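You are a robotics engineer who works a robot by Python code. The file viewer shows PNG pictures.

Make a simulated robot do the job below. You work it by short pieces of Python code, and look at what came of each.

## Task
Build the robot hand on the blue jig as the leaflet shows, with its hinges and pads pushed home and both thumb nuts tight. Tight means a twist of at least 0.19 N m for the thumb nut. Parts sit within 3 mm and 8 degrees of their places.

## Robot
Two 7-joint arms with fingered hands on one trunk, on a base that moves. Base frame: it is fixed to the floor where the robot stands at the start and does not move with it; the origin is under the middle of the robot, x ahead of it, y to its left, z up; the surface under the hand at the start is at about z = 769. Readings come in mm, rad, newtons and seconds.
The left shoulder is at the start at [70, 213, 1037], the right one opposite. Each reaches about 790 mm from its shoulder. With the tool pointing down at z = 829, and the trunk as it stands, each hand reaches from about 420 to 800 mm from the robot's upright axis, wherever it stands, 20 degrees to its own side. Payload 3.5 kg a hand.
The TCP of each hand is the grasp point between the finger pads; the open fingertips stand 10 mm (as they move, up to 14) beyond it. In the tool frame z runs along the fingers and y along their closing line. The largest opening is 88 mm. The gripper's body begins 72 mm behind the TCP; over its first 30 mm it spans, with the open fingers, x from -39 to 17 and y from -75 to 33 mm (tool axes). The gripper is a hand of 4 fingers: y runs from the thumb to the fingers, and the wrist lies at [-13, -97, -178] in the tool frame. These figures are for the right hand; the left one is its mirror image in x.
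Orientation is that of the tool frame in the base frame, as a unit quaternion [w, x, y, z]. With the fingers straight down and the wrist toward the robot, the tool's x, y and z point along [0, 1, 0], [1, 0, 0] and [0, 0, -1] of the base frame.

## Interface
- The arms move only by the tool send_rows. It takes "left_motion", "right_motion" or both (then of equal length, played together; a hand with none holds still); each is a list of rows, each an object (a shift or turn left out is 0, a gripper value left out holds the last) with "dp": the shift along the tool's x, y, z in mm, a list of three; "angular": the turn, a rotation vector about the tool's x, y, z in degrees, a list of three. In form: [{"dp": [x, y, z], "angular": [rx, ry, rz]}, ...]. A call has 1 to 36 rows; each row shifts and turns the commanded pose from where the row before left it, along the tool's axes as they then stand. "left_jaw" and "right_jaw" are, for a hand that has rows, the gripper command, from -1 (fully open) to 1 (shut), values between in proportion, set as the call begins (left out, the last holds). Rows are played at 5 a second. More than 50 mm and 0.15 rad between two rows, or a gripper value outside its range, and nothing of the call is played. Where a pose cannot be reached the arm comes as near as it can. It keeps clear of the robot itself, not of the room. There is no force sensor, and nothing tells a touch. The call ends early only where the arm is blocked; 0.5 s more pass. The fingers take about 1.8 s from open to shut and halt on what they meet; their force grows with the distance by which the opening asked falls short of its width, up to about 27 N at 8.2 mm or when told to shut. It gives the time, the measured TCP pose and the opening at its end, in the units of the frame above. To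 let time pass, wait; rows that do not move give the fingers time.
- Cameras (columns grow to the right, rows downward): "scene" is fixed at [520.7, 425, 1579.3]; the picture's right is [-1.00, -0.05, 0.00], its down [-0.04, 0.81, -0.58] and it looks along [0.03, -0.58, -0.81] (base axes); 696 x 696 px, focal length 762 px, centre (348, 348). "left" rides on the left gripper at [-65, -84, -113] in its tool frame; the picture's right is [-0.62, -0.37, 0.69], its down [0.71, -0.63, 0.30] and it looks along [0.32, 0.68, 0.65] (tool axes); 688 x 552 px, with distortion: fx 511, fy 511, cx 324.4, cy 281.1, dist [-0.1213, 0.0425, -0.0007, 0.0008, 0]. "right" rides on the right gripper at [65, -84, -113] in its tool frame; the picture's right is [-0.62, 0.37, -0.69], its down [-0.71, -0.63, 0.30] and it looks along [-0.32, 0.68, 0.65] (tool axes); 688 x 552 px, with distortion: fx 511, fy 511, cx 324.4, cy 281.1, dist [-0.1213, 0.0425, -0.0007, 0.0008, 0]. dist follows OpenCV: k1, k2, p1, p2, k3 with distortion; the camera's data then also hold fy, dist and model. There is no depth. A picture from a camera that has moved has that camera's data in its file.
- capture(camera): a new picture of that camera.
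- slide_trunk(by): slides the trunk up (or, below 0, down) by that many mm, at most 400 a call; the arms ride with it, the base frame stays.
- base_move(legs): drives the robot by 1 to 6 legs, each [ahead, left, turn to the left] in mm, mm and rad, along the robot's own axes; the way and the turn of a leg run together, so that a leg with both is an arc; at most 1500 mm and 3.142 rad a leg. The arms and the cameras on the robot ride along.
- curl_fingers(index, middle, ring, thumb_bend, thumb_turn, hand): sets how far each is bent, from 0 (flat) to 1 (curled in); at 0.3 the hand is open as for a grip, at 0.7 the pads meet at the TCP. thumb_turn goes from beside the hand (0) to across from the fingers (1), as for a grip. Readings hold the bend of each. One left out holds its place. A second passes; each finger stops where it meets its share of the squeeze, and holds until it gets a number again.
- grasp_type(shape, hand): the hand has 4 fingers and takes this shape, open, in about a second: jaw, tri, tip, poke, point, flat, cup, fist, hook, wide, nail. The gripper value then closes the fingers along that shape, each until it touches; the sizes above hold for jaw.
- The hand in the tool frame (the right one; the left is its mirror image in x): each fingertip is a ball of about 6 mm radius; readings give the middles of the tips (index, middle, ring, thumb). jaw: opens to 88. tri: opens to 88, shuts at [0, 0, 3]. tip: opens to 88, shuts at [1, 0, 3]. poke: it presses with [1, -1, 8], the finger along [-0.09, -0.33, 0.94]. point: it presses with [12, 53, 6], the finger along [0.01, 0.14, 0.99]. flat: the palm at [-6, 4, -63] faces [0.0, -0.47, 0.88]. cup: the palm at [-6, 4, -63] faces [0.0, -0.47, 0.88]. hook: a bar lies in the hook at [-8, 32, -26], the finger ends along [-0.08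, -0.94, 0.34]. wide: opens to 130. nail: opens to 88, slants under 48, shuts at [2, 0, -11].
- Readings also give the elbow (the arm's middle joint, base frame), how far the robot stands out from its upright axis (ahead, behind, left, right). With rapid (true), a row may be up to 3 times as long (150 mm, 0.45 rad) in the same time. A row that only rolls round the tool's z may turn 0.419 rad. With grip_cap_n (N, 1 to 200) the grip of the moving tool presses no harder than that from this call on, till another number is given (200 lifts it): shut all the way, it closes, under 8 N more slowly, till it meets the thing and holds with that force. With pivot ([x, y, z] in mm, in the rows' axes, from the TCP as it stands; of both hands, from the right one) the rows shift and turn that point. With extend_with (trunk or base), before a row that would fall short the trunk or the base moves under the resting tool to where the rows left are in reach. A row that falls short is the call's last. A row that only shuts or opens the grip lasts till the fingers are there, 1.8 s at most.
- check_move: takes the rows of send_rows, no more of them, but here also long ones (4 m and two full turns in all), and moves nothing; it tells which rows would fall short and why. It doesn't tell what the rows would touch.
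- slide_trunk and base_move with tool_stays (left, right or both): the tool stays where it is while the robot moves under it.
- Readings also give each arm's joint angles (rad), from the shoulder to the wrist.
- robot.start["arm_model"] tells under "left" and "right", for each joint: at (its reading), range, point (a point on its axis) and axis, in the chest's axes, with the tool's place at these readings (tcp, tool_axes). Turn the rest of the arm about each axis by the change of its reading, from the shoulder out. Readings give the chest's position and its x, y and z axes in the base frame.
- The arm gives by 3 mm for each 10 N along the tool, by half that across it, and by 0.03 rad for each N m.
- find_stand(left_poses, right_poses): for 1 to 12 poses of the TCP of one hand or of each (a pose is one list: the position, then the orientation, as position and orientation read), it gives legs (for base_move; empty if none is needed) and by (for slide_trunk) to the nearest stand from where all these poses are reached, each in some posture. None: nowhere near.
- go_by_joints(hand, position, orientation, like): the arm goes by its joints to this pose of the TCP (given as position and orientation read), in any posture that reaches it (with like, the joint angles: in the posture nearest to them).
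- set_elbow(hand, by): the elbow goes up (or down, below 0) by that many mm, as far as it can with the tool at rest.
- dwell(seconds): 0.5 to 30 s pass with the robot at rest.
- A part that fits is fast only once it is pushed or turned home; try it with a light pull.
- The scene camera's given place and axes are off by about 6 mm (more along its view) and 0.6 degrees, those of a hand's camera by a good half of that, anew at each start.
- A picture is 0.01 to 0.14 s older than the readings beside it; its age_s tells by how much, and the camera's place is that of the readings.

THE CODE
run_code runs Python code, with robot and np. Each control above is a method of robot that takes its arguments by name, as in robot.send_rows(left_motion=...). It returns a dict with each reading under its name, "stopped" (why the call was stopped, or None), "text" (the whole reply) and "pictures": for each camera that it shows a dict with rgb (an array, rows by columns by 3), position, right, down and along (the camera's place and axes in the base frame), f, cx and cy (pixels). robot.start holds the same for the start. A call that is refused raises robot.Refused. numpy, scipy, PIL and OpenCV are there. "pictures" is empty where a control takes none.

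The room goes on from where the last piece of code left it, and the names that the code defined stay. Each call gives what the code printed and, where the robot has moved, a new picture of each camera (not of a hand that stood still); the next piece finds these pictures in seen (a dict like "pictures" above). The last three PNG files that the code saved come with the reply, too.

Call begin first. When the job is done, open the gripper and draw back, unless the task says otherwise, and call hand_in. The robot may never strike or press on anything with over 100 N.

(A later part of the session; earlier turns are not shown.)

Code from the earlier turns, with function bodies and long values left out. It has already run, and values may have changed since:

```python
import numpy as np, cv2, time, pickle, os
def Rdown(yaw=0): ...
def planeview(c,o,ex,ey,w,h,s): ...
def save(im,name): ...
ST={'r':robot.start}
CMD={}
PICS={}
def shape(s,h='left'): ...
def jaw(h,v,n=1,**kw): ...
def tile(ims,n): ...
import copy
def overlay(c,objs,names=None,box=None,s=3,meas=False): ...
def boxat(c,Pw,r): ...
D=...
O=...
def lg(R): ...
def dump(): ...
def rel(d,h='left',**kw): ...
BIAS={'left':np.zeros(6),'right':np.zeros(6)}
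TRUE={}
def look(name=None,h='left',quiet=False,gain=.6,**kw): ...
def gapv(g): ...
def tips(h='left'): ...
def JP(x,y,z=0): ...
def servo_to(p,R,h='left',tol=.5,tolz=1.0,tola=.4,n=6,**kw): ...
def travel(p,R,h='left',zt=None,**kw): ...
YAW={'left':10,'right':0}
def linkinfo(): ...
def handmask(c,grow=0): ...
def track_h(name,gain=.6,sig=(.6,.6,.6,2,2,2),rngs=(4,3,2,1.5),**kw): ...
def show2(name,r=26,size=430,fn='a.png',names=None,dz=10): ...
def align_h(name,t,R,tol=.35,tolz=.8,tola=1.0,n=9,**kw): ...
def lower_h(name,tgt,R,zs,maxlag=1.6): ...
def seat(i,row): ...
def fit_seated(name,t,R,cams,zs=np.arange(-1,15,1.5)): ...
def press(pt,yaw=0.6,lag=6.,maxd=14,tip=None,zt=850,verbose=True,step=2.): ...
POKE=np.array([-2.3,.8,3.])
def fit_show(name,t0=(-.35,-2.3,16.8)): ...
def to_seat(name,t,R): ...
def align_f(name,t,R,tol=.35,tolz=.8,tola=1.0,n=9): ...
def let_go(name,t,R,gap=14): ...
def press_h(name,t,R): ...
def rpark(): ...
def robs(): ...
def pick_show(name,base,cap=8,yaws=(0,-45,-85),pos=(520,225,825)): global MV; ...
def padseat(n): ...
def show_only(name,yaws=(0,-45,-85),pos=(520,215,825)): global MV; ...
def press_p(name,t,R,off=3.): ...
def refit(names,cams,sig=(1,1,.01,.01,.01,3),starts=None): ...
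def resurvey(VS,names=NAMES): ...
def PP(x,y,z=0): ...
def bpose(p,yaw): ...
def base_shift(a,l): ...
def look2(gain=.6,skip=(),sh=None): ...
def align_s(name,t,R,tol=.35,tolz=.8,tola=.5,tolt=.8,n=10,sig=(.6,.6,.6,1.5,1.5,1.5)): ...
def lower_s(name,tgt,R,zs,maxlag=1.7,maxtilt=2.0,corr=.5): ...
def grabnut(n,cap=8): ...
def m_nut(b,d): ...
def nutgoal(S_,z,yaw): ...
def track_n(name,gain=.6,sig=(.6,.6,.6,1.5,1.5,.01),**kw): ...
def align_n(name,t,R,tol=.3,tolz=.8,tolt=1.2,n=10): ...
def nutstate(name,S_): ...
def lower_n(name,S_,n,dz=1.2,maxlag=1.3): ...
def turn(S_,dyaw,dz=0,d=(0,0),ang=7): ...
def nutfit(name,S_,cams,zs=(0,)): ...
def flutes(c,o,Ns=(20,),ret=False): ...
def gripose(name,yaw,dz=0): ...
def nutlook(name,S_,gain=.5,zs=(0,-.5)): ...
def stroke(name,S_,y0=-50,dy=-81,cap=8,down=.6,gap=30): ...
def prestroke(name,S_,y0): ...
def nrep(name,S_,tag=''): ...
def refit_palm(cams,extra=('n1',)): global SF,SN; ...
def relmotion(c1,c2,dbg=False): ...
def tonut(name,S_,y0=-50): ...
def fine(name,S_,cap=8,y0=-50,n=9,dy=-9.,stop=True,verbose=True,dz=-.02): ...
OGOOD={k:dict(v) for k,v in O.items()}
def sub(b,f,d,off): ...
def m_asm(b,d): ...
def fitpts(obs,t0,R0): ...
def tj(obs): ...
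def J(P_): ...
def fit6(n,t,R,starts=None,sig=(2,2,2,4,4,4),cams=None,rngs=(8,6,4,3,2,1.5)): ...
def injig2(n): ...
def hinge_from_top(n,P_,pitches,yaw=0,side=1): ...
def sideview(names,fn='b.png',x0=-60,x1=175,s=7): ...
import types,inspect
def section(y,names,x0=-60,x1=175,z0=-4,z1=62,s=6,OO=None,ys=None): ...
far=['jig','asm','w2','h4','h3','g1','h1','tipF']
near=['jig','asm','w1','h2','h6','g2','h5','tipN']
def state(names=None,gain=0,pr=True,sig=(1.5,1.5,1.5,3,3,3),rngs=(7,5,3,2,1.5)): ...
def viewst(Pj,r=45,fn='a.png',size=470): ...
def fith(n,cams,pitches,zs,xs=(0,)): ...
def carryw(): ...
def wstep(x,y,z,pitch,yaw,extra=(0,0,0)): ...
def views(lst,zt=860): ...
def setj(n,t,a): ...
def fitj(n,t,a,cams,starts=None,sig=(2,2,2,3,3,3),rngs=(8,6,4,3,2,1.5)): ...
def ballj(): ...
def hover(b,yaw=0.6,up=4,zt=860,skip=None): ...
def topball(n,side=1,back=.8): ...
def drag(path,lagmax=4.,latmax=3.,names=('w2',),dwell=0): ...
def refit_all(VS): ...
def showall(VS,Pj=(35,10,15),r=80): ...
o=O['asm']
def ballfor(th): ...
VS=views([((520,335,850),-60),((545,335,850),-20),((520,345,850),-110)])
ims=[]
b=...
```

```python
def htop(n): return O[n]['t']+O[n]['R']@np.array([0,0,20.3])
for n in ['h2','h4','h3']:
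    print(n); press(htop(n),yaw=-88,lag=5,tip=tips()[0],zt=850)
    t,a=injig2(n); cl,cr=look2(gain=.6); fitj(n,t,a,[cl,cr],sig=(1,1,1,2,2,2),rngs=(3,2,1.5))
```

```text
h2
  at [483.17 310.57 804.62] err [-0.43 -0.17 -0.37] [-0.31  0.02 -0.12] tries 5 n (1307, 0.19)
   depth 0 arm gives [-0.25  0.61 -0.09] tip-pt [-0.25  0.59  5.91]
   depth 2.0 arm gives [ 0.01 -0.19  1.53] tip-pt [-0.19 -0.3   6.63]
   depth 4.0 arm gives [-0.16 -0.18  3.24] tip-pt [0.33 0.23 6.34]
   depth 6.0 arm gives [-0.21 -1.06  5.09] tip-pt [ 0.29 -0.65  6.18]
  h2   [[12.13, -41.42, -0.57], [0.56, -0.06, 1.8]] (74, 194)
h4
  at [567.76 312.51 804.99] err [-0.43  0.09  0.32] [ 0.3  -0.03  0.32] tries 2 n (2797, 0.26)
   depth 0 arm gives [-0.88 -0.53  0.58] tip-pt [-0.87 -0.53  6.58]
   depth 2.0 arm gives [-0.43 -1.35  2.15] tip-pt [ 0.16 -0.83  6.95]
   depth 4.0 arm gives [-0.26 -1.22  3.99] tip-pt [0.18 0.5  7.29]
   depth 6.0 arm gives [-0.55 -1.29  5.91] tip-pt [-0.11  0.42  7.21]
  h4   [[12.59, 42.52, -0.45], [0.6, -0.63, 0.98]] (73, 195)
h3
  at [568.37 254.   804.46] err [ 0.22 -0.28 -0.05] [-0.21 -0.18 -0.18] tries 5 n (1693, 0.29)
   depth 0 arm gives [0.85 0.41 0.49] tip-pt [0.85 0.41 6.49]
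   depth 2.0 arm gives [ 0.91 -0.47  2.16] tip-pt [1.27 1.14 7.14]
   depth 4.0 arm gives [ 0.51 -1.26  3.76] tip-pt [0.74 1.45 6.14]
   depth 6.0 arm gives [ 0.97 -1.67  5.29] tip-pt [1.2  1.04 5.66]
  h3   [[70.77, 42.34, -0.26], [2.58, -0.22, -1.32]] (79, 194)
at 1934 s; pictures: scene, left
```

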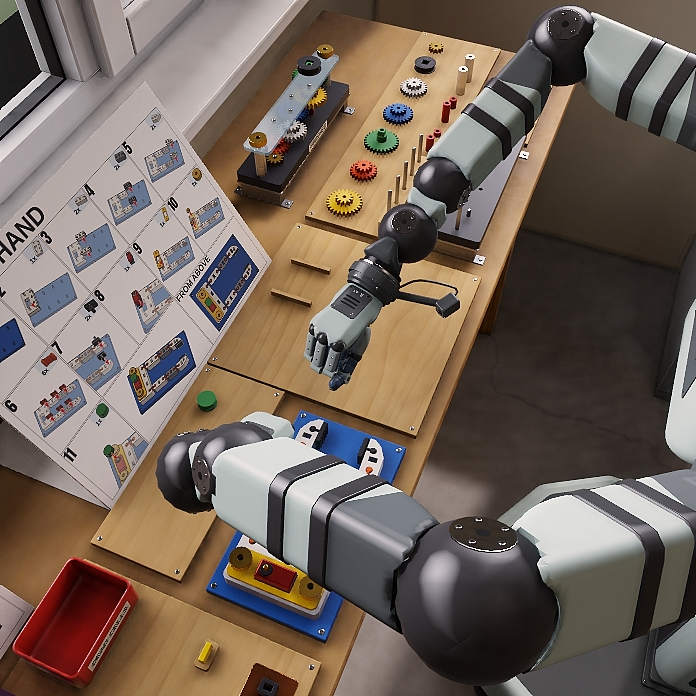

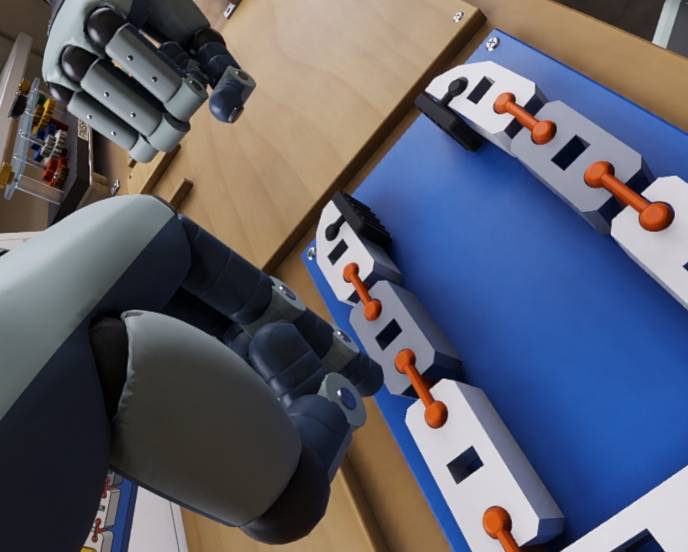

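```python
n='h1'; press(htop(n),yaw=0.6,lag=5,tip=POKE,zt=850)
t,a=injig2(n); cl,cr=look2(gain=.6); fitj(n,t,a,[cl,cr],sig=(1,1,1,2,2,2),rngs=(3,2,1.5))
for n in ['g1','tipF','w2']:
    t,a=injig2(n); fitj(n,t,a,[cl,cr],sig=(1,1,1,2,2,2),rngs=(3,2,1.5))
viewst((118,42,18),r=35)
import dis
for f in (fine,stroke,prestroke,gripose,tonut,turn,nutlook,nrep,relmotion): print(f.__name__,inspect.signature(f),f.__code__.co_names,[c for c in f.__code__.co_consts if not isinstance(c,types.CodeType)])
```

```text
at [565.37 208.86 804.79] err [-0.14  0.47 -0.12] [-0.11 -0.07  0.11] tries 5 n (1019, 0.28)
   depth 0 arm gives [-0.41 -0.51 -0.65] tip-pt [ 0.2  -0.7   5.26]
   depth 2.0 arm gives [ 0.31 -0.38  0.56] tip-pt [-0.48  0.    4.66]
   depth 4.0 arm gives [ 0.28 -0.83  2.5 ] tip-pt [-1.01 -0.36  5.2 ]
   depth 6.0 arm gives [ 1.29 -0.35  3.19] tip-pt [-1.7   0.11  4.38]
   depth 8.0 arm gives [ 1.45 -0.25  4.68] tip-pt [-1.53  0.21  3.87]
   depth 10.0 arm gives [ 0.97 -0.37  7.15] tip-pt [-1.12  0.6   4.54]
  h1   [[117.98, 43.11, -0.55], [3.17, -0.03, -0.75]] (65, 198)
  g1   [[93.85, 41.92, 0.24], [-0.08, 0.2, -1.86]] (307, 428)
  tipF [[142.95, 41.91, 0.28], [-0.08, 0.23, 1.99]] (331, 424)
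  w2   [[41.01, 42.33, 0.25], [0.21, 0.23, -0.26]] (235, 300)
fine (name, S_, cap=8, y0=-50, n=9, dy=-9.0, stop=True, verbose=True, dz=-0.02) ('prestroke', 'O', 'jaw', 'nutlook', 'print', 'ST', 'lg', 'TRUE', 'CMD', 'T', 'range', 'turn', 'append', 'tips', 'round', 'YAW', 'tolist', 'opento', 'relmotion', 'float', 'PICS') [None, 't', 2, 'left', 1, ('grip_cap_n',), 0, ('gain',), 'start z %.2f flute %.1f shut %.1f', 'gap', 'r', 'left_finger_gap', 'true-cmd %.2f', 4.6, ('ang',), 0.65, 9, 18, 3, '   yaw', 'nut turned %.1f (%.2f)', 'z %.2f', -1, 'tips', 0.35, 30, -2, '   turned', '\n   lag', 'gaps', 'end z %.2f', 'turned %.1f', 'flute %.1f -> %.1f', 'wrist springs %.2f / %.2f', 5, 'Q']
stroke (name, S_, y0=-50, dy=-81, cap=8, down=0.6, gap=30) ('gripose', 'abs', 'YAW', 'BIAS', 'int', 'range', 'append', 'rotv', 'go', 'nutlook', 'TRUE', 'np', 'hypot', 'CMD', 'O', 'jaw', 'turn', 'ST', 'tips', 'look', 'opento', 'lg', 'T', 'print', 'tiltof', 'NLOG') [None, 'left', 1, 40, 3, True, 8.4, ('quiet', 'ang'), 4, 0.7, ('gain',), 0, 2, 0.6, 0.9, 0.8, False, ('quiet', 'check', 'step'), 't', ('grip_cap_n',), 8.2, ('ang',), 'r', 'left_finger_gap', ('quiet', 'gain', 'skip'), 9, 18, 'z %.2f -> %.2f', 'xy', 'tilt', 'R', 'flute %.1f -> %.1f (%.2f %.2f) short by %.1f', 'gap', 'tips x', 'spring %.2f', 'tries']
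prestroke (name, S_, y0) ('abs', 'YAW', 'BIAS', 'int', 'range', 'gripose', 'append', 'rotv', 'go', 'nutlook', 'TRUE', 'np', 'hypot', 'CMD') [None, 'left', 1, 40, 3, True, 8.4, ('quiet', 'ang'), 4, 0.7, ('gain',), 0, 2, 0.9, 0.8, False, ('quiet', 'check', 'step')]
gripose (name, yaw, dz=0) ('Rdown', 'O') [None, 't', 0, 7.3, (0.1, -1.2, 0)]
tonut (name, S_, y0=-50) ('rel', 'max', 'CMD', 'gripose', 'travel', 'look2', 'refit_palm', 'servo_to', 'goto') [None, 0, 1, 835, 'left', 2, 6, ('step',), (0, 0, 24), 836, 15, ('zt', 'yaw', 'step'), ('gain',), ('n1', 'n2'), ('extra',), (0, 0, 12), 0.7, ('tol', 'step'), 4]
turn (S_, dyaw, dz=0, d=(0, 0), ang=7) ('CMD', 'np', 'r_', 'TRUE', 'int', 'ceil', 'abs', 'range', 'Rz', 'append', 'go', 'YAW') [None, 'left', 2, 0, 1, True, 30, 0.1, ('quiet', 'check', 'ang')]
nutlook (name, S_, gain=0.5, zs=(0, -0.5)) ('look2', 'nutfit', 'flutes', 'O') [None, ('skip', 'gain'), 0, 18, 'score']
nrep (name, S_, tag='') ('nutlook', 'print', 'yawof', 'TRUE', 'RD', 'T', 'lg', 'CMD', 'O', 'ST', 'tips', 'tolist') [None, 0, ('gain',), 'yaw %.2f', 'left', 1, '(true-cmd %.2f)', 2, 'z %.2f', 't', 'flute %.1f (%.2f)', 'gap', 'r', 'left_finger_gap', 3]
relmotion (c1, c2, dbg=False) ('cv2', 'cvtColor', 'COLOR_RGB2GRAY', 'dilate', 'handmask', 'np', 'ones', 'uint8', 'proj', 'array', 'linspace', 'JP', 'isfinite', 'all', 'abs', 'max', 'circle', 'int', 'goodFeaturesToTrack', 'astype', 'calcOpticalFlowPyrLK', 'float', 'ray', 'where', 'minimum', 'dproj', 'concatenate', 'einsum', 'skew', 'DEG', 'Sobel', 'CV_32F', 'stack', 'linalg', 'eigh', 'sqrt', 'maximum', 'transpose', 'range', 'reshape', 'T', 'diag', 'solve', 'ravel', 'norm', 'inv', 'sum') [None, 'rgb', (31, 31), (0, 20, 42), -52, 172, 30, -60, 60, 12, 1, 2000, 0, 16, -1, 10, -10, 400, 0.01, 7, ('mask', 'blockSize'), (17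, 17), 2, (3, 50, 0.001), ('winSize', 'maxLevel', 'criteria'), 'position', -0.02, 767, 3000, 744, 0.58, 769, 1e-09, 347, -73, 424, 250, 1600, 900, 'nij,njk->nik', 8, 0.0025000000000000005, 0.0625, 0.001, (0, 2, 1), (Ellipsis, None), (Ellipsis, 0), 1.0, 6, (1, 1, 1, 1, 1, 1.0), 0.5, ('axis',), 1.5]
at 1948 s; pictures: scene, left, a.png
```

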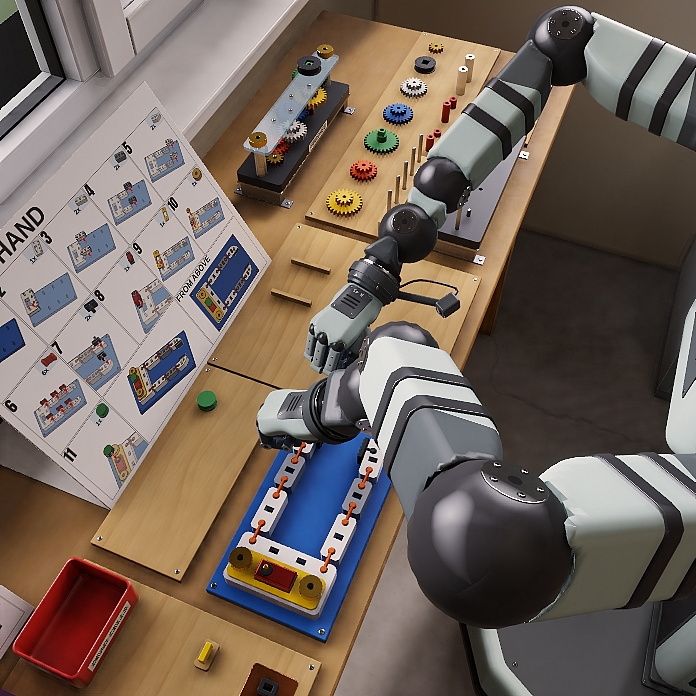

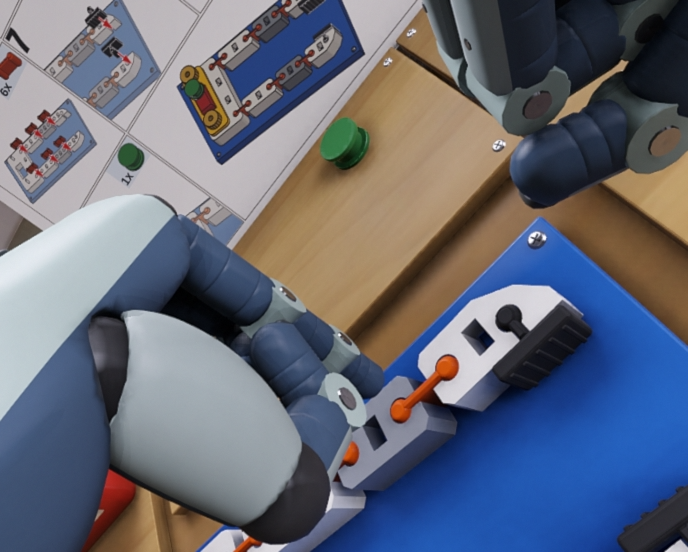

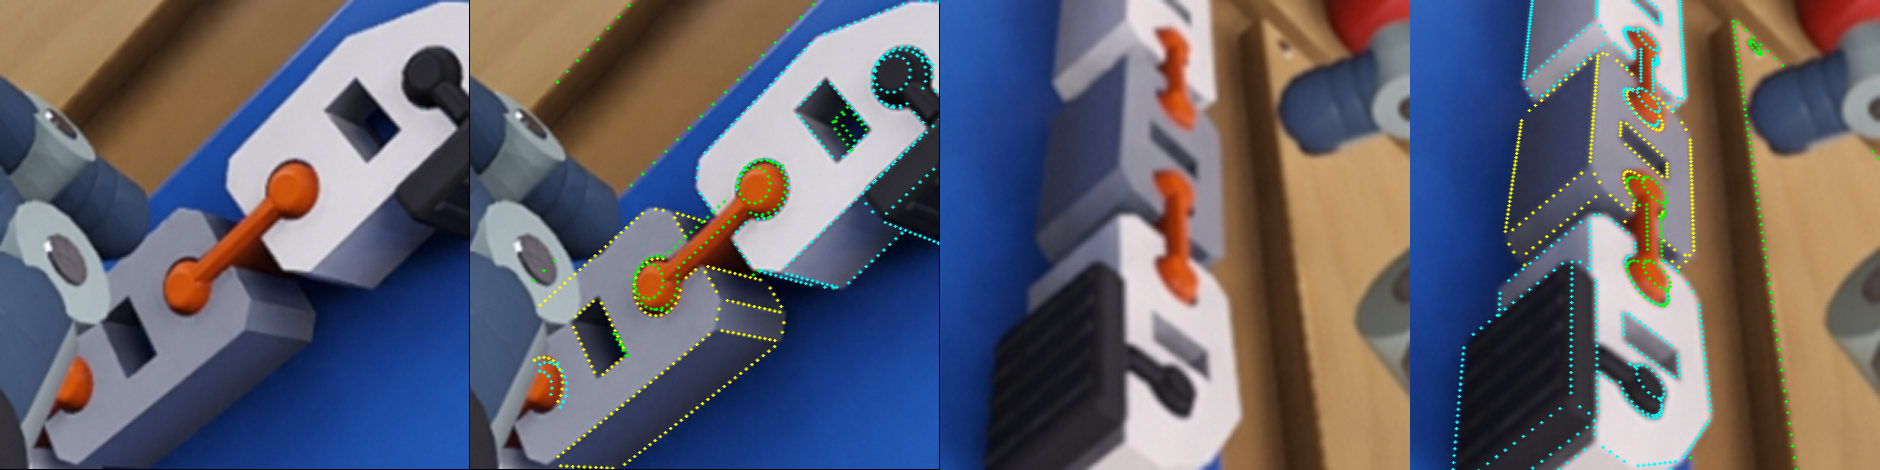

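```python
rel((0,0,30),step=10)
SN=O['n1']['t'].copy(); SF=O['n2']['t'].copy(); print(SN,SF)
travel(np.r_[SN[:2],850],Rdown(-72),zt=855,yaw=-72)
shape('tri')
for g in (36,28,21,13):
    r=jaw('left',gapv(g),grip_cap_n=8); print(g,r['left_finger_gap'],tips().tolist())
r=jaw('left',gapv(30)); print(r['left_finger_gap'],tips().tolist())
look(gain=1); cl,cr=look2(gain=1); print(nutlook('n1',SN)); nrep('n1',SN)
m=handmask(PICS['l2'][0]); im=PICS['l2'][0]['rgb'].copy(); im[m>0]=im[m>0]//2+60; save(im,'a.png')
```

```text
[ 35,  31,  24],
        [ 34,  30,  23],
        [ 35,  29,  24]],

       [[214, 166, 107],
        [213, 166, 107],
        [214, 167, 108],
        ...,
        [ 34,  29,  23],
        [ 35,  30,  24],
        [ 34,  29,  23]],

       [[215, 168, 107],
        [212, 165, 106],
        [214, 167, 108],
        ...,
        [ 36,  30,  24],
        [ 34,  29,  23],
        [ 34,  29,  23]]], shape=(552, 688, 3), dtype=uint8), 'cam': 'right', 'reading': {'stopped': None, 'text': "t: 1959.0\nleft_position: [571.3, 164.6, 849.9]\nleft_orientation: [-0.001, 1.0, -0.018, 0.002]\nleft_finger_gap: 29.5\nleft_shape: tri\nleft_bend: [0.57, 0.57, 0.95, 0.58, 1.0]\nleft_fingertips: [[-7.2, 19.3, 3.5], [7.0, 21.2, 2.5], [20.4, -6.0, -46.2], [0.0, -21.3, 2.1]]\nleft_joint angles: [2.555, 1.286, 0.574, 1.805, 0.969, -0.672, -2.218]\nleft_elbow: [361.2, 392.9, 1103.0]\nright_position: [573.7, -75.2, 825.1]\nright_orientation: [0.077, 0.292, 0.921, 0.247]\nright_finger_gap: 80.3\nright_shape: fist\nright_bend: [1.0, 1.0, 1.0, 0.85, 0.84]\nright_fingertips: [[4.9, -3.8, -48.8], [-8.4, -5.7, -47.9], [-20.7, -7.5, -52.6], [17.5, 15.3, -15.8]]\nright_joint angles: [1.703, 0.389, 1.065, 1.709, -0.068, -0.009, -1.508]\nright_elbow: [305.9, -423.8, 1058.6]\nleft joints allow a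 turn about the tool's z of: [2.269, -5.411]\ntrunk travel left (down, up): [-600.0, 240.0]\nrobot x, y, heading: [66.9, -28.0, -0.327]\nstands out: [529.0, 265.0, 562.0, 371.0]\nchest position: [71.2, -23.6, 1036.5]\nchest axes: [[0.9469, -0.3214, -0.0031], [0.3214, 0.9469, -0.0014], [0.0034, 0.0003, 1.0]]", 't': 1959.0, 'left_position': [571.3, 164.6, 849.9], 'left_orientation': [-0.001, 1.0, -0.018, 0.002], 'left_finger_gap': 29.5, 'left_shape': 'tri', 'left_bend': [0.57, 0.57, 0.95, 0.58, 1.0], 'left_fingertips': [[-7.2, 19.3, 3.5], [7.0, 21.2, 2.5], [20.4, -6.0, -46.2], [0.0, -21.3, 2.1]], 'left_joint angles': [2.555, 1.286, 0.574, 1.805, 0.969, -0.672, -2.218], 'left_elbow': [361.2, 392.9, 1103.0], 'right_position': [573.7, -75.2, 825.1], 'right_orientation': [0.077, 0.292, 0.921, 0.247], 'right_finger_gap': 80.3, 'right_shape': 'fist', 'right_bend': [1.0, 1.0, 1.0, 0.85, 0.84], 'right_fingertips': [[4.9, -3.8, -48.8], [-8.4, -5.7, -47.9], [-20.7, -7.5, -52.6], [17.5, 15.3, -15.8]], 'right_joint angles': [1.703, 0.389, 1.065, 1.709, -0.068, -0.009, -1.508], 'right_elbow': [305.9, -423.8, 1058.6], "left joints allow a turn about the tool's z of": [2.269, -5.411], 'trunk travel left (down, up)': [-600.0, 240.0], 'robot x, y, heading': [66.9, -28.0, -0.327], 'stands out': [529.0, 265.0, 562.0, 371.0], 'chest position': [71.2, -23.6, 1036.5], 'chest axes': [[0.9469, -0.3214, -0.0031], [0.3214, 0.9469, -0.0014], [0.0034, 0.0003, 1.0]]}, 'cmd': {'left': (array([491.31, 346.16, 846.21]), array([[ 0.95,  0.3 , -0.01],
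       [ 0.3 , -0.95, -0.  ],
       [-0.01,  0.  , -1.  ]])), 'right': (array([565.57, 118.63, 824.44]), array([[-0.97,  0.22,  0.13],
       [ 0.26,  0.84,  0.48],
       [ 0.  ,  0.5 , -0.87]]))}, 'raw': (array([468.1 ,  18.52, 882.  ]), array([[ 0.59,  0.59,  0.55],
       [-0.19, -0.57,  0.8 ],
       [ 0.78, -0.58, -0.23]])), 'mask': array([[0, 0, 0, ..., 0, 0, 0],
       [0, 0, 0, ..., 0, 0, 0],
       [0, 0, 0, ..., 0, 0, 0],
       ...,
       [0, 0, 0, ..., 1, 1, 1],
       [0, 0, 0, ..., 1, 1, 1],
       [0, 0, 0, ..., 1, 1, 1]], shape=(552, 688), dtype=uint8), 'occ': array([[479.81, 329.86, 846.62,   6.6 ],
       [480.1 , 328.96, 848.23,   6.73],
       [480.39, 328.06, 849.84,   6.86],
       [480.68, 327.15, 851.45,   6.99],
       [480.97, 326.25, 853.06,   7.11],
       [481.26, 325.34, 854.67,   7.24],
       [481.55, 324.44, 856.28,   7.37],
       [481.84, 323.54, 857.89,   7.5 ],
       [481.84, 323.54, 857.89,   7.5 ],
       [482.29, 322.11, 860.41,   7.6 ],
       [482.75, 320.69, 862.94,   7.7 ],
       [483.2 , 319.26, 865.46,   7.8 ],
       [483.66, 317.84, 867.98,   7.9 ],
       [484.11, 316.41, 870.5 ,   8.  ],
       [484.57, 314.99, 873.03,   8.1 ],
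       [485.02, 313.56, 875.55,   8.2 ],
       [474.09, 370.69, 848.2 ,   6.6 ],
       [473.63, 372.07, 850.63,   6.87],
       [473.18, 373.44, 853.06,   7.14],
       [472.72, 374.81, 855.5 ,   7.41],
       [472.26, 376.19, 857.93,   7.69],
       [471.81, 377.56, 860.37,   7.96],
       [471.35, 378.94, 862.8 ,   8.23],
       [470.9 , 380.31, 865.23,   8.5 ],
       [470.9 , 380.31, 865.23,   8.5 ],
       [470.5 , 381.49, 868.81,   8.79],
       [470.1 , 382.67, 872.39,   9.07],
       [469.71, 383.85, 875.96,   9.36],
       [469.31, 385.03, 879.54,   9.64],
       [468.92, 386.2 , 883.12,   9.93],
       [468.52, 387.38, 886.69,  10.21],
       [468.12, 388.56, 890.27,  10.5 ],
       [493.9 , 332.45, 847.65,   6.6 ],
       [494.19, 331.54, 849.27,   6.73],
       [494.48, 330.64, 850.88,   6.86],
       [494.77, 329.74, 852.49,   6.99],
       [495.06, 328.83, 854.1 ,   7.11],
       [495.35, 327.93, 855.71,   7.24],
       [495.64, 327.02, 857.32,   7.37],
       [495.92, 326.12, 858.93,   7.5 ],
       [495.92, 326.12, 858.93,   7.5 ],
       [496.38, 324.7 , 861.45,   7.6 ],
       [496.84, 323.27, 863.98,   7.7 ],
       [497.29, 321.85, 866.5 ,   7.8 ],
       [497.75, 320.42, 869.02,   7.9 ],
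       [498.2 , 319.  , 871.54,   8.  ],
       [498.66, 317.57, 874.07,   8.1 ],
       [499.11, 316.15, 876.59,   8.2 ]]), 'prior': (array([468.66,  17.03, 879.13]), array([[ 0.59,  0.59,  0.55],
       [-0.19, -0.56,  0.8 ],
       [ 0.78, -0.58, -0.22]])), 'sig': (1.2, 0.07), 'fimg': array([[[139.62,  89.43,  47.8 ],
        [129.31,  83.07,  46.1 ],
        [112.17,  72.87,  43.85],
        ...,
        [128.64, 110.5 ,  93.98],
        [128.26, 110.54,  94.58],
        [127.88, 110.  ,  94.72]],

       [[129.63,  83.28,  46.22],
        [120.02,  77.36,  44.66],
        [106.51,  69.6 ,  43.48],
        ...,
        [128.56, 109.8 ,  93.82],
        [128.58, 109.8 ,  94.04],
        [127.82, 109.38,  94.14]],

       [[114.54,  74.77,  44.95],
        [109.03,  72.14,  45.62],
        [102.  ,  69.1 ,  46.63],
        ...,
        [129.02, 109.92,  94.56],
        [128.94, 109.24,  94.06],
        [128.8 , 109.14,  93.9 ]],

       ...,

       [[213.3 , 165.42, 107.86],
        [213.66, 166.12, 107.88],
        [213.74, 166.9 , 108.  ],
        ...,
        [ 34.7 ,  30.4 ,  23.78],
        [ 34.44,  29.84,  23.32],
        [ 34.7 ,  29.14,  23.56]],

       [[213.72, 166.06, 107.1 ],
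        [213.28, 166.06, 107.16],
        [213.84, 166.94, 108.08],
        ...,
        [ 34.52,  29.52,  23.42],
        [ 34.6 ,  29.68,  23.58],
        [ 34.3 ,  29.24,  23.3 ]],

       [[214.04, 166.84, 106.8 ],
        [212.86, 165.82, 106.62],
        [213.76, 166.8 , 107.94],
        ...,
        [ 35.22,  29.6 ,  23.6 ],
        [ 34.4 ,  29.3 ,  23.3 ],
        [ 34.08,  29.08,  23.08]]], shape=(552, 688, 3), dtype=float32), 'out': {'st': {'jig': (104, 0.32), 0: (2740, 0.24), 'tipN': (158, 0.16), 'tipF': (184, 0.19), 'g1': (194, 0.16), 'g2': (140, 0.15), 'w1': (196, 0.56), 'w2': (216, 0.16), 'h5': (0, None), 'h6': (0, None), 'h4': (43, 0.19), 'h3': (46, 0.52), 'h2': (54, 0.28), 'h1': (53, 0.45), 'p1': (71, 0.43), 'p2': (110, 0.42), 'spool': (178, 0.26), 'trayA': (162, 0.32), 'trayB': (46, 0.13), 'palm': (312, 0.2), 'strap': (191, 0.23), 'servo': (139, 0.51), 'n2': (143, 0.24)}, 'sd': {('c', 0): array([0.07, 0.06, 0.08, 0.02, 0.02, 0.01])}, 'C': array([[ 0.  , -0.  , -0.  ,  0.  ,  0.  ,  0.  ],
       [-0.  ,  0.  , -0.  , -0.  , -0.  , -0.  ],
       [-0.  , -0.  ,  0.01, -0.  ,  0.  , -0.  ],
       [ 0.  , -0.  , -0.  ,  0.  , -0.  ,  0.  ],
       [ 0.  , -0.  ,  0.  , -0.  ,  0.  ,  0.  ],
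       [ 0.  , -0.  , -0.  ,  0.  ,  0.  ,  0.  ]]), 'idx': {('c', 0): 0}}, 'coarse': array([-0., -0., -0.])}), np.float64(7.4635255719036975), np.float64(0.21159314258585254), (175, 337))
 yaw -71.96 (true-cmd 0.40) z -0.03 [0.03 0.  ] flute 7.5 (0.21) gap 29.5 [[-7.2, 19.3, 3.5], [0.0, -21.3, 2.1]]
at 1959 s; pictures: scene, left, a.png
```

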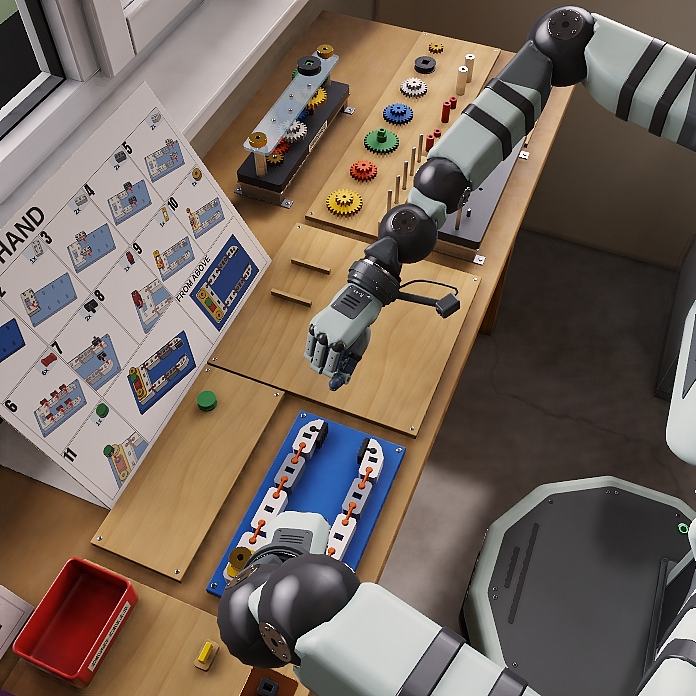

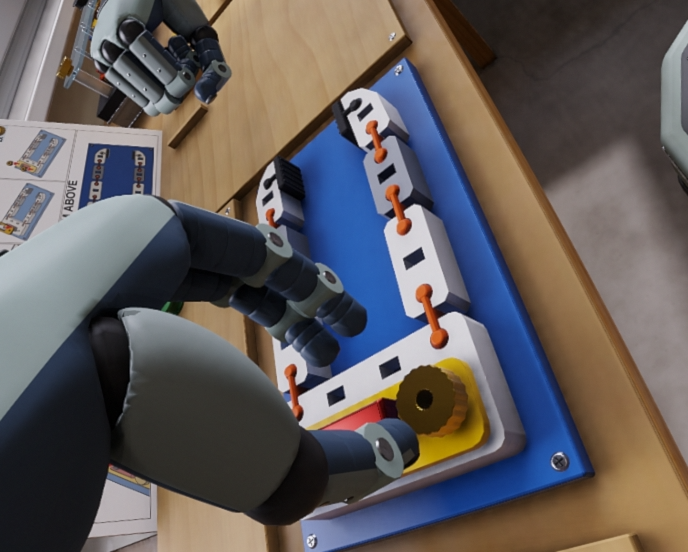

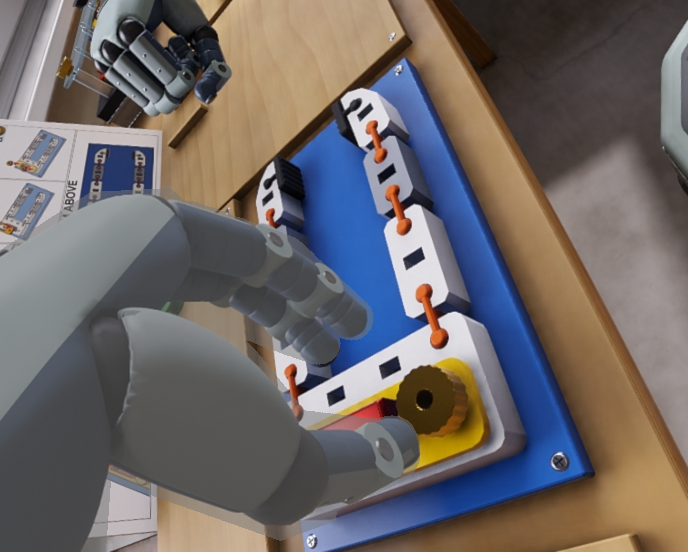

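```python
PALM=['palm','strap','servo','n1','n2']
print(repr(flutes(PICS['l2'][0],O['n1']))[:200], repr(nutfit('n1',SN,list(PICS['l2']),(0,-.5)))[:100], O['n1']['t']-SN)
NS={}
def nstate(name,S,tag='',pr=True):
    cl,cr=look2(gain=0,skip=PALM); nutfit(name,S,[cl,cr],(0,1.2)); f=flutes(cl,O[name]); p,R=TRUE['left']
    e=p-CMD['left'][0]-BIAS['left'][:3]; ea=lg(R@CMD['left'][1].T)-BIAS['left'][3:]; T=tips(); q=R.T@(O[name]['t']+[0,0,4.3]-p)
    s=dict(e=e,et=R.T@e,ea=ea,fl=f[0]%18,fs=f[1],dz=O[name]['t'][2]-S[2],T=T,gap=ST['r']['left_finger_gap'],q=q,cl=cl,yaw=YAW['left'],cmd=CMD['left'],true=TRUE['left'],r=cl['reading'])
    if pr: print(' %-6s yaw %.1f lag %.2f tilt %s arm %s | nut dz %.2f fl %.1f (%.2f) in tool %s | gap %.1f'%(tag,YAW['left'],ea[2],ea[:2].round(2),s['et'].round(1),s['dz'],s['fl'],s['fs'],q.round(1),s['gap']),T[[0,1,3]].tolist())
    return s
def tripose(S,yaw): R=Rdown(yaw); return S+[0,0,7.2]-R@np.array([0,0.1,0]),R
def totri(name,S,yaw,far=True):
    p,R=tripose(S,yaw)
    if far: servo_to(p+[0,0,14],R,tol=.7,step=8)
    servo_to(p,R,tol=.5,tolz=.6,step=4,n=7); YAW['left']=yaw; look(quiet=True,gain=1,skip=PALM)
totri('n1',SN,-72); s0=nstate('n1',SN,'open')
jaw('left',gapv(12),grip_cap_n=8); s1=nstate('n1',SN,'8N')
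show2('n1',r=35,dz=5)
```

```text
(np.float64(7.456459012369601), np.float64(0.21235818513820218)) {'st': {'n1': (288, 0.33), 0: (139, 0.36), 1: (149, 0.29)}, 'sd': {('o', 'n1'): array([0.07, 0.09, 0 [ 0.03  0.   -0.02]
  at [482.78 349.7  824.04] err [-0.21 -0.45  0.27] [ 0.28 -0.11  0.05] tries 2 n (1956, 0.21)
  at [483.38 349.89 809.36] err [ 0.39 -0.26 -0.42] [ 0.3  -0.07  0.05] tries 6 n (1761, 0.22)
 open   yaw -72.0 lag 0.00 tilt [0. 0.] arm [-0. -0. -0.] | nut dz 0.02 fl 7.6 (0.19) in tool [-0.2 -0.2  2.5] | gap 30.2 [[-7.2, 19.3, 3.5], [7.0, 21.2, 2.5], [0.0, -21.3, 2.1]]
 8N     yaw -72.0 lag 0.02 tilt [ 0.01 -0.05] arm [ 0.2  0.  -0.1] | nut dz 0.12 fl 7.5 (0.20) in tool [-0.7 -0.3  2.5] | gap 19.5 [[-6.4, 15.3, 3.3], [6.5, 13.8, 3.6], [0.3, -15.9, 2.7]]
at 1965 s; pictures: scene, left, a.png
```

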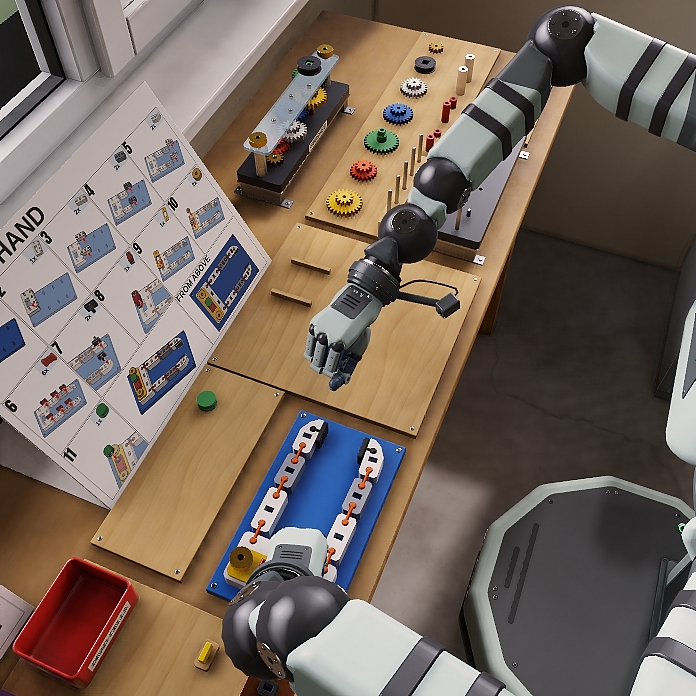

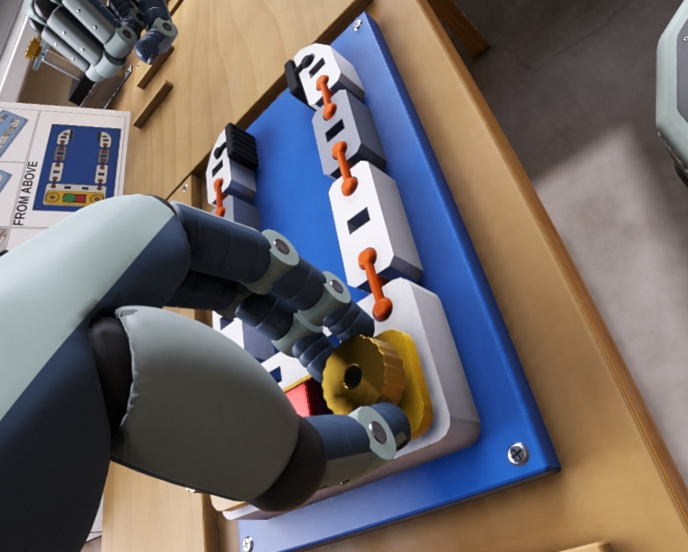

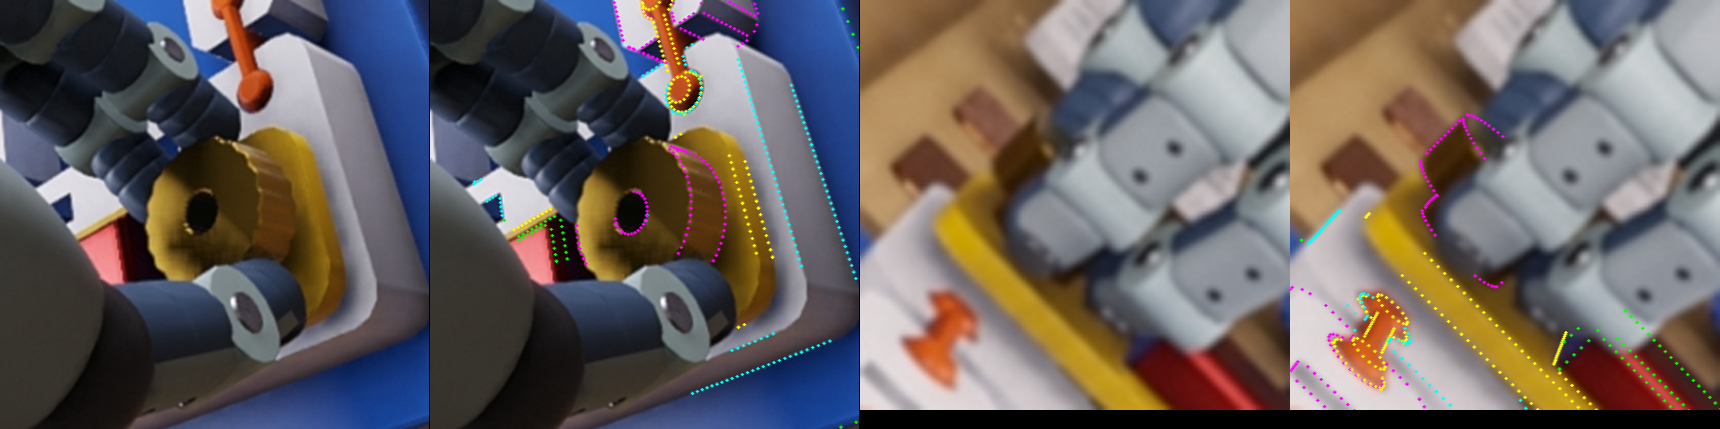

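```python
rel((0,0,-1.0),step=1); s=nstate('n1',SN,'down')
for cap in (13,18):
    jaw('left',gapv(12),grip_cap_n=cap); s=nstate('n1',SN,'%dN'%cap)
    if s['dz']>.6: print('lifts'); break
```

```text
down   yaw -72.0 lag 0.01 tilt [ 0.   -0.11] arm [-0.2 -0.3 -0.5] | nut dz -0.01 fl 8.1 (0.18) in tool [-0.5  0.   2.1] | gap 19.3 [[-6.4, 15.3, 3.3], [7.3, 12.5, 3.4], [0.1, -15.6, 2.3]]
 13N    yaw -72.0 lag 0.02 tilt [ 0.   -0.08] arm [-0.2 -0.4 -0.7] | nut dz 0.00 fl 7.9 (0.21) in tool [-0.4  0.1  2.2] | gap 17.2 [[-6.4, 15.3, 3.3], [7.3, 12.5, 3.4], [0.1, -15.6, 2.3]]
 18N    yaw -72.0 lag -0.00 tilt [ 0.01 -0.05] arm [-0.6 -0.5 -0.5] | nut dz 0.02 fl 8.8 (0.23) in tool [-0.   0.4  2. ] | gap 17.0 [[-6.4, 15.3, 3.3], [8.3, 13.0, 3.7], [-0.4, -14.0, 2.9]]
at 1967 s; pictures: scene
```

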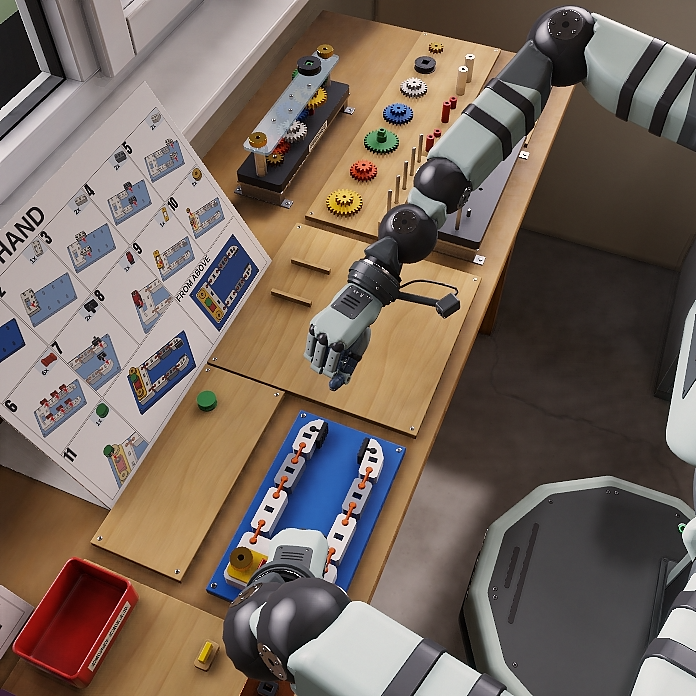

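```python
def twist(name,S,n,dy=-4.,dz=0,lagmax=.9):
    out=[]
    for i in range(n):
        turn(S,dy,dz,ang=2.1); s=nstate(name,S); out.append(s); T=s['T']
        bad=[k for k,v in dict(lift=s['dz']>.6,thumb=abs(T[3][0]-s['q'][0])>4.5,gap=s['gap']<13.8,side=np.hypot(*s['et'][:2])>2.5,high=abs(s['q'][2]-2.5)>2.5,lag=abs(s['ea'][2])>lagmax).items() if v]
        if bad: print(' STOP',bad); break
    return out
rel((0,0,-0.8),step=1); s=nstate('n1',SN,'down'); L1=twist('n1',SN,4)
```

```text
down   yaw -72.0 lag -0.07 tilt [-0.  -0.1] arm [-0.6 -0.6 -0.8] | nut dz 0.01 fl 8.5 (0.21) in tool [-0.1  0.4  1.5] | gap 17.1 [[-6.7, 13.9, 3.3], [8.3, 13.0, 3.7], [-0.4, -14.0, 2.9]]
        yaw -76.0 lag 0.13 tilt [-0.32 -0.03] arm [ 0.1 -0.3 -0.8] | nut dz 0.04 fl 8.0 (0.22) in tool [-0.6  0.1  1.5] | gap 17.2 [[-6.7, 13.9, 3.3], [7.5, 11.8, 2.2], [-1.5, -14.0, 1.7]]
        yaw -80.0 lag 0.22 tilt [-0.16  0.15] arm [ 0.2 -0.6 -0.7] | nut dz 0.04 fl 6.7 (0.23) in tool [-0.8  0.4  1.4] | gap 17.3 [[-6.7, 13.9, 3.3], [7.5, 11.8, 2.2], [-1.5, -14.0, 1.7]]
        yaw -84.0 lag 0.42 tilt [-0.38  0.09] arm [ 0.2 -0.4 -0.6] | nut dz 0.05 fl 6.7 (0.19) in tool [-0.9  0.1  1.3] | gap 17.3 [[-6.7, 13.9, 3.3], [9.1, 12.4, 2.4], [-1.1, -14.0, 2.4]]
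        yaw -88.0 lag 0.20 tilt [-0.08  0.31] arm [ 0.3 -0.4 -0.8] | nut dz -0.01 fl 2.0 (0.18) in tool [-0.8  0.2  1.6] | gap 17.3 [[-6.7, 13.9, 3.3], [9.1, 11.4, 1.5], [-1.1, -14.0, 2.4]]
at 1970 s; pictures: scene, left
```

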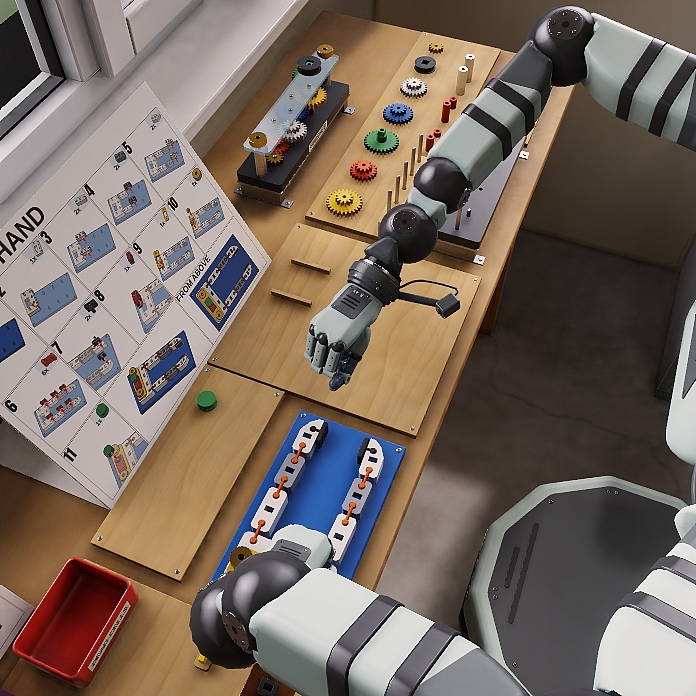

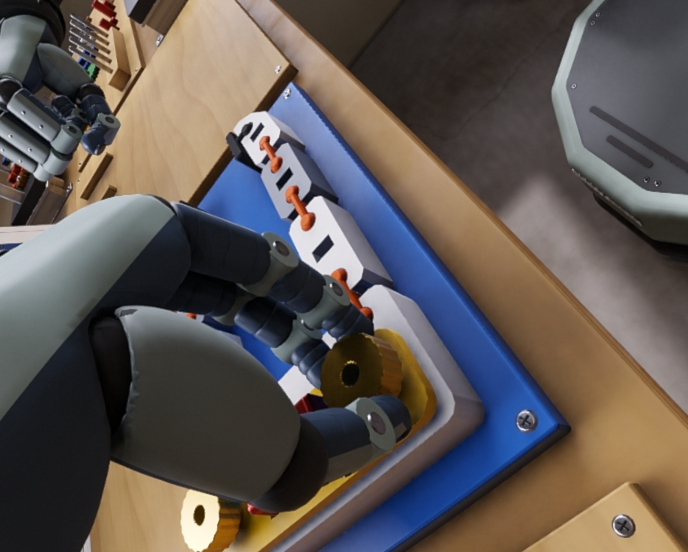

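```python
L1+=twist('n1',SN,5)
```

```text
yaw -92.0 lag -0.02 tilt [-0.28  0.07] arm [ 0.2 -1.  -0.7] | nut dz -0.10 fl 10.2 (0.14) in tool [-0.7  0.7  1.6] | gap 16.2 [[-6.7, 13.9, 3.3], [7.9, 11.5, 2.3], [-0.1, -15.5, 2.0]]
        yaw -96.0 lag 0.23 tilt [-0.02  0.08] arm [-0.3 -0.7 -0.4] | nut dz -0.27 fl 7.3 (0.18) in tool [-0.2  0.2  1.4] | gap 17.3 [[-6.7, 13.9, 3.3], [7.2, 12.7, 3.3], [1.4, -15.3, 1.6]]
        yaw -100.0 lag 0.23 tilt [-0.31  0.18] arm [ 0.3 -1.1 -0.7] | nut dz -0.09 fl 2.4 (0.15) in tool [-0.9  0.5  1.5] | gap 16.7 [[-7.6, 14.8, 2.9], [6.9, 12.0, 2.9], [1.4, -15.3, 1.6]]
        yaw -104.0 lag 0.16 tilt [-0.29 -0.27] arm [ 0.  -1.2 -0.6] | nut dz -0.15 fl 16.9 (0.19) in tool [-0.7  0.6  1.5] | gap 16.8 [[-7.6, 14.8, 2.9], [6.7, 13.2, 3.1], [1.4, -15.3, 1.6]]
        yaw -108.0 lag 0.18 tilt [-0.22 -0.06] arm [ 0.3 -1.3  0.1] | nut dz -0.37 fl 13.2 (0.19) in tool [-1.1  0.6  1. ] | gap 16.9 [[-7.6, 14.8, 2.9], [7.7, 12.5, 2.6], [0.1, -14.6, 2.2]]
at 1974 s; pictures: scene, left
```

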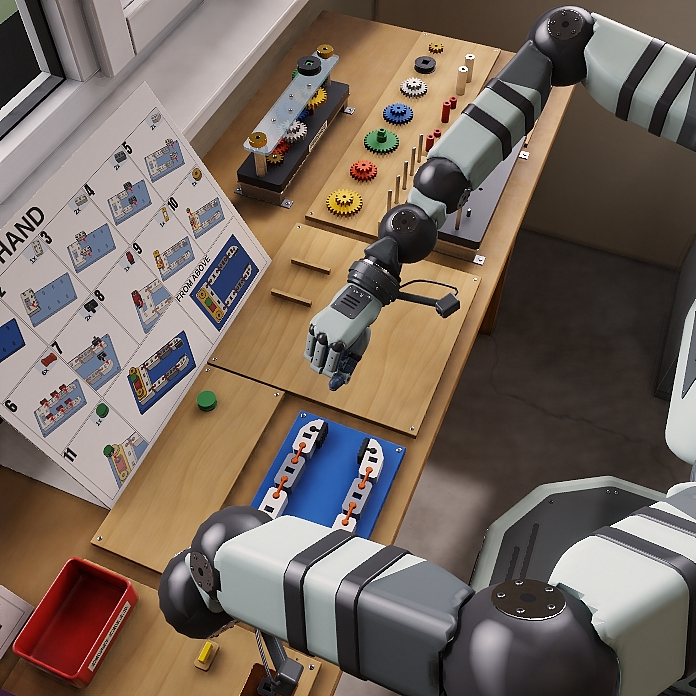

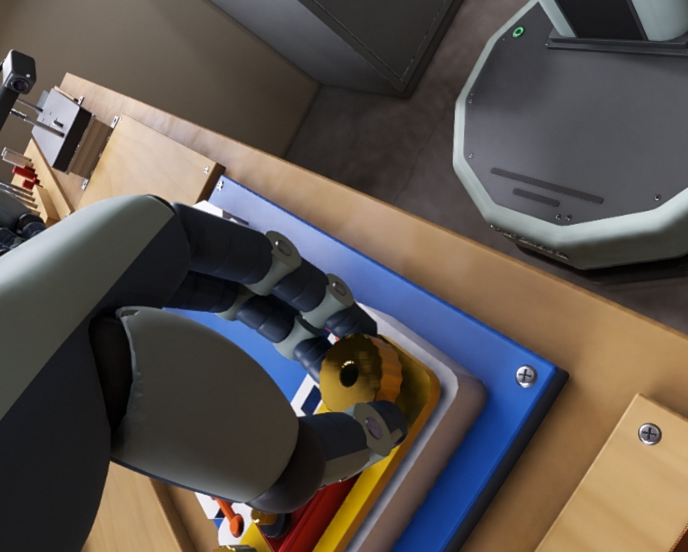

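```python
def nutview(c,S,s=12,w=30): return planeview(c,S+[0,0,D['nH']],[0,-1,0],[-1,0,0],w,w,s)
ims=[]
for s_ in [s]+L1:
    im=nutview(s_['cl'],SN); im=np.clip((im/255.)**.6*255,0,255).astype(np.uint8)
    for k in range(20):
        a=np.radians(18*k); v=np.array([-np.sin(a),-np.cos(a)]); cv2.line(im,tuple((180+v*12*13.3).astype(int).tolist()),tuple((180+v*12*14.5).astype(int).tolist()),(0,255,0),1)
    cv2.putText(im,'%.0f fl %.1f'%(s_['yaw'],s_['fl']),(4,16),0,.5,(255,255,255),1); ims.append(im)
save(tile(ims,5),'a.png')
```

```text
at 1974 s; pictures: a.png
```

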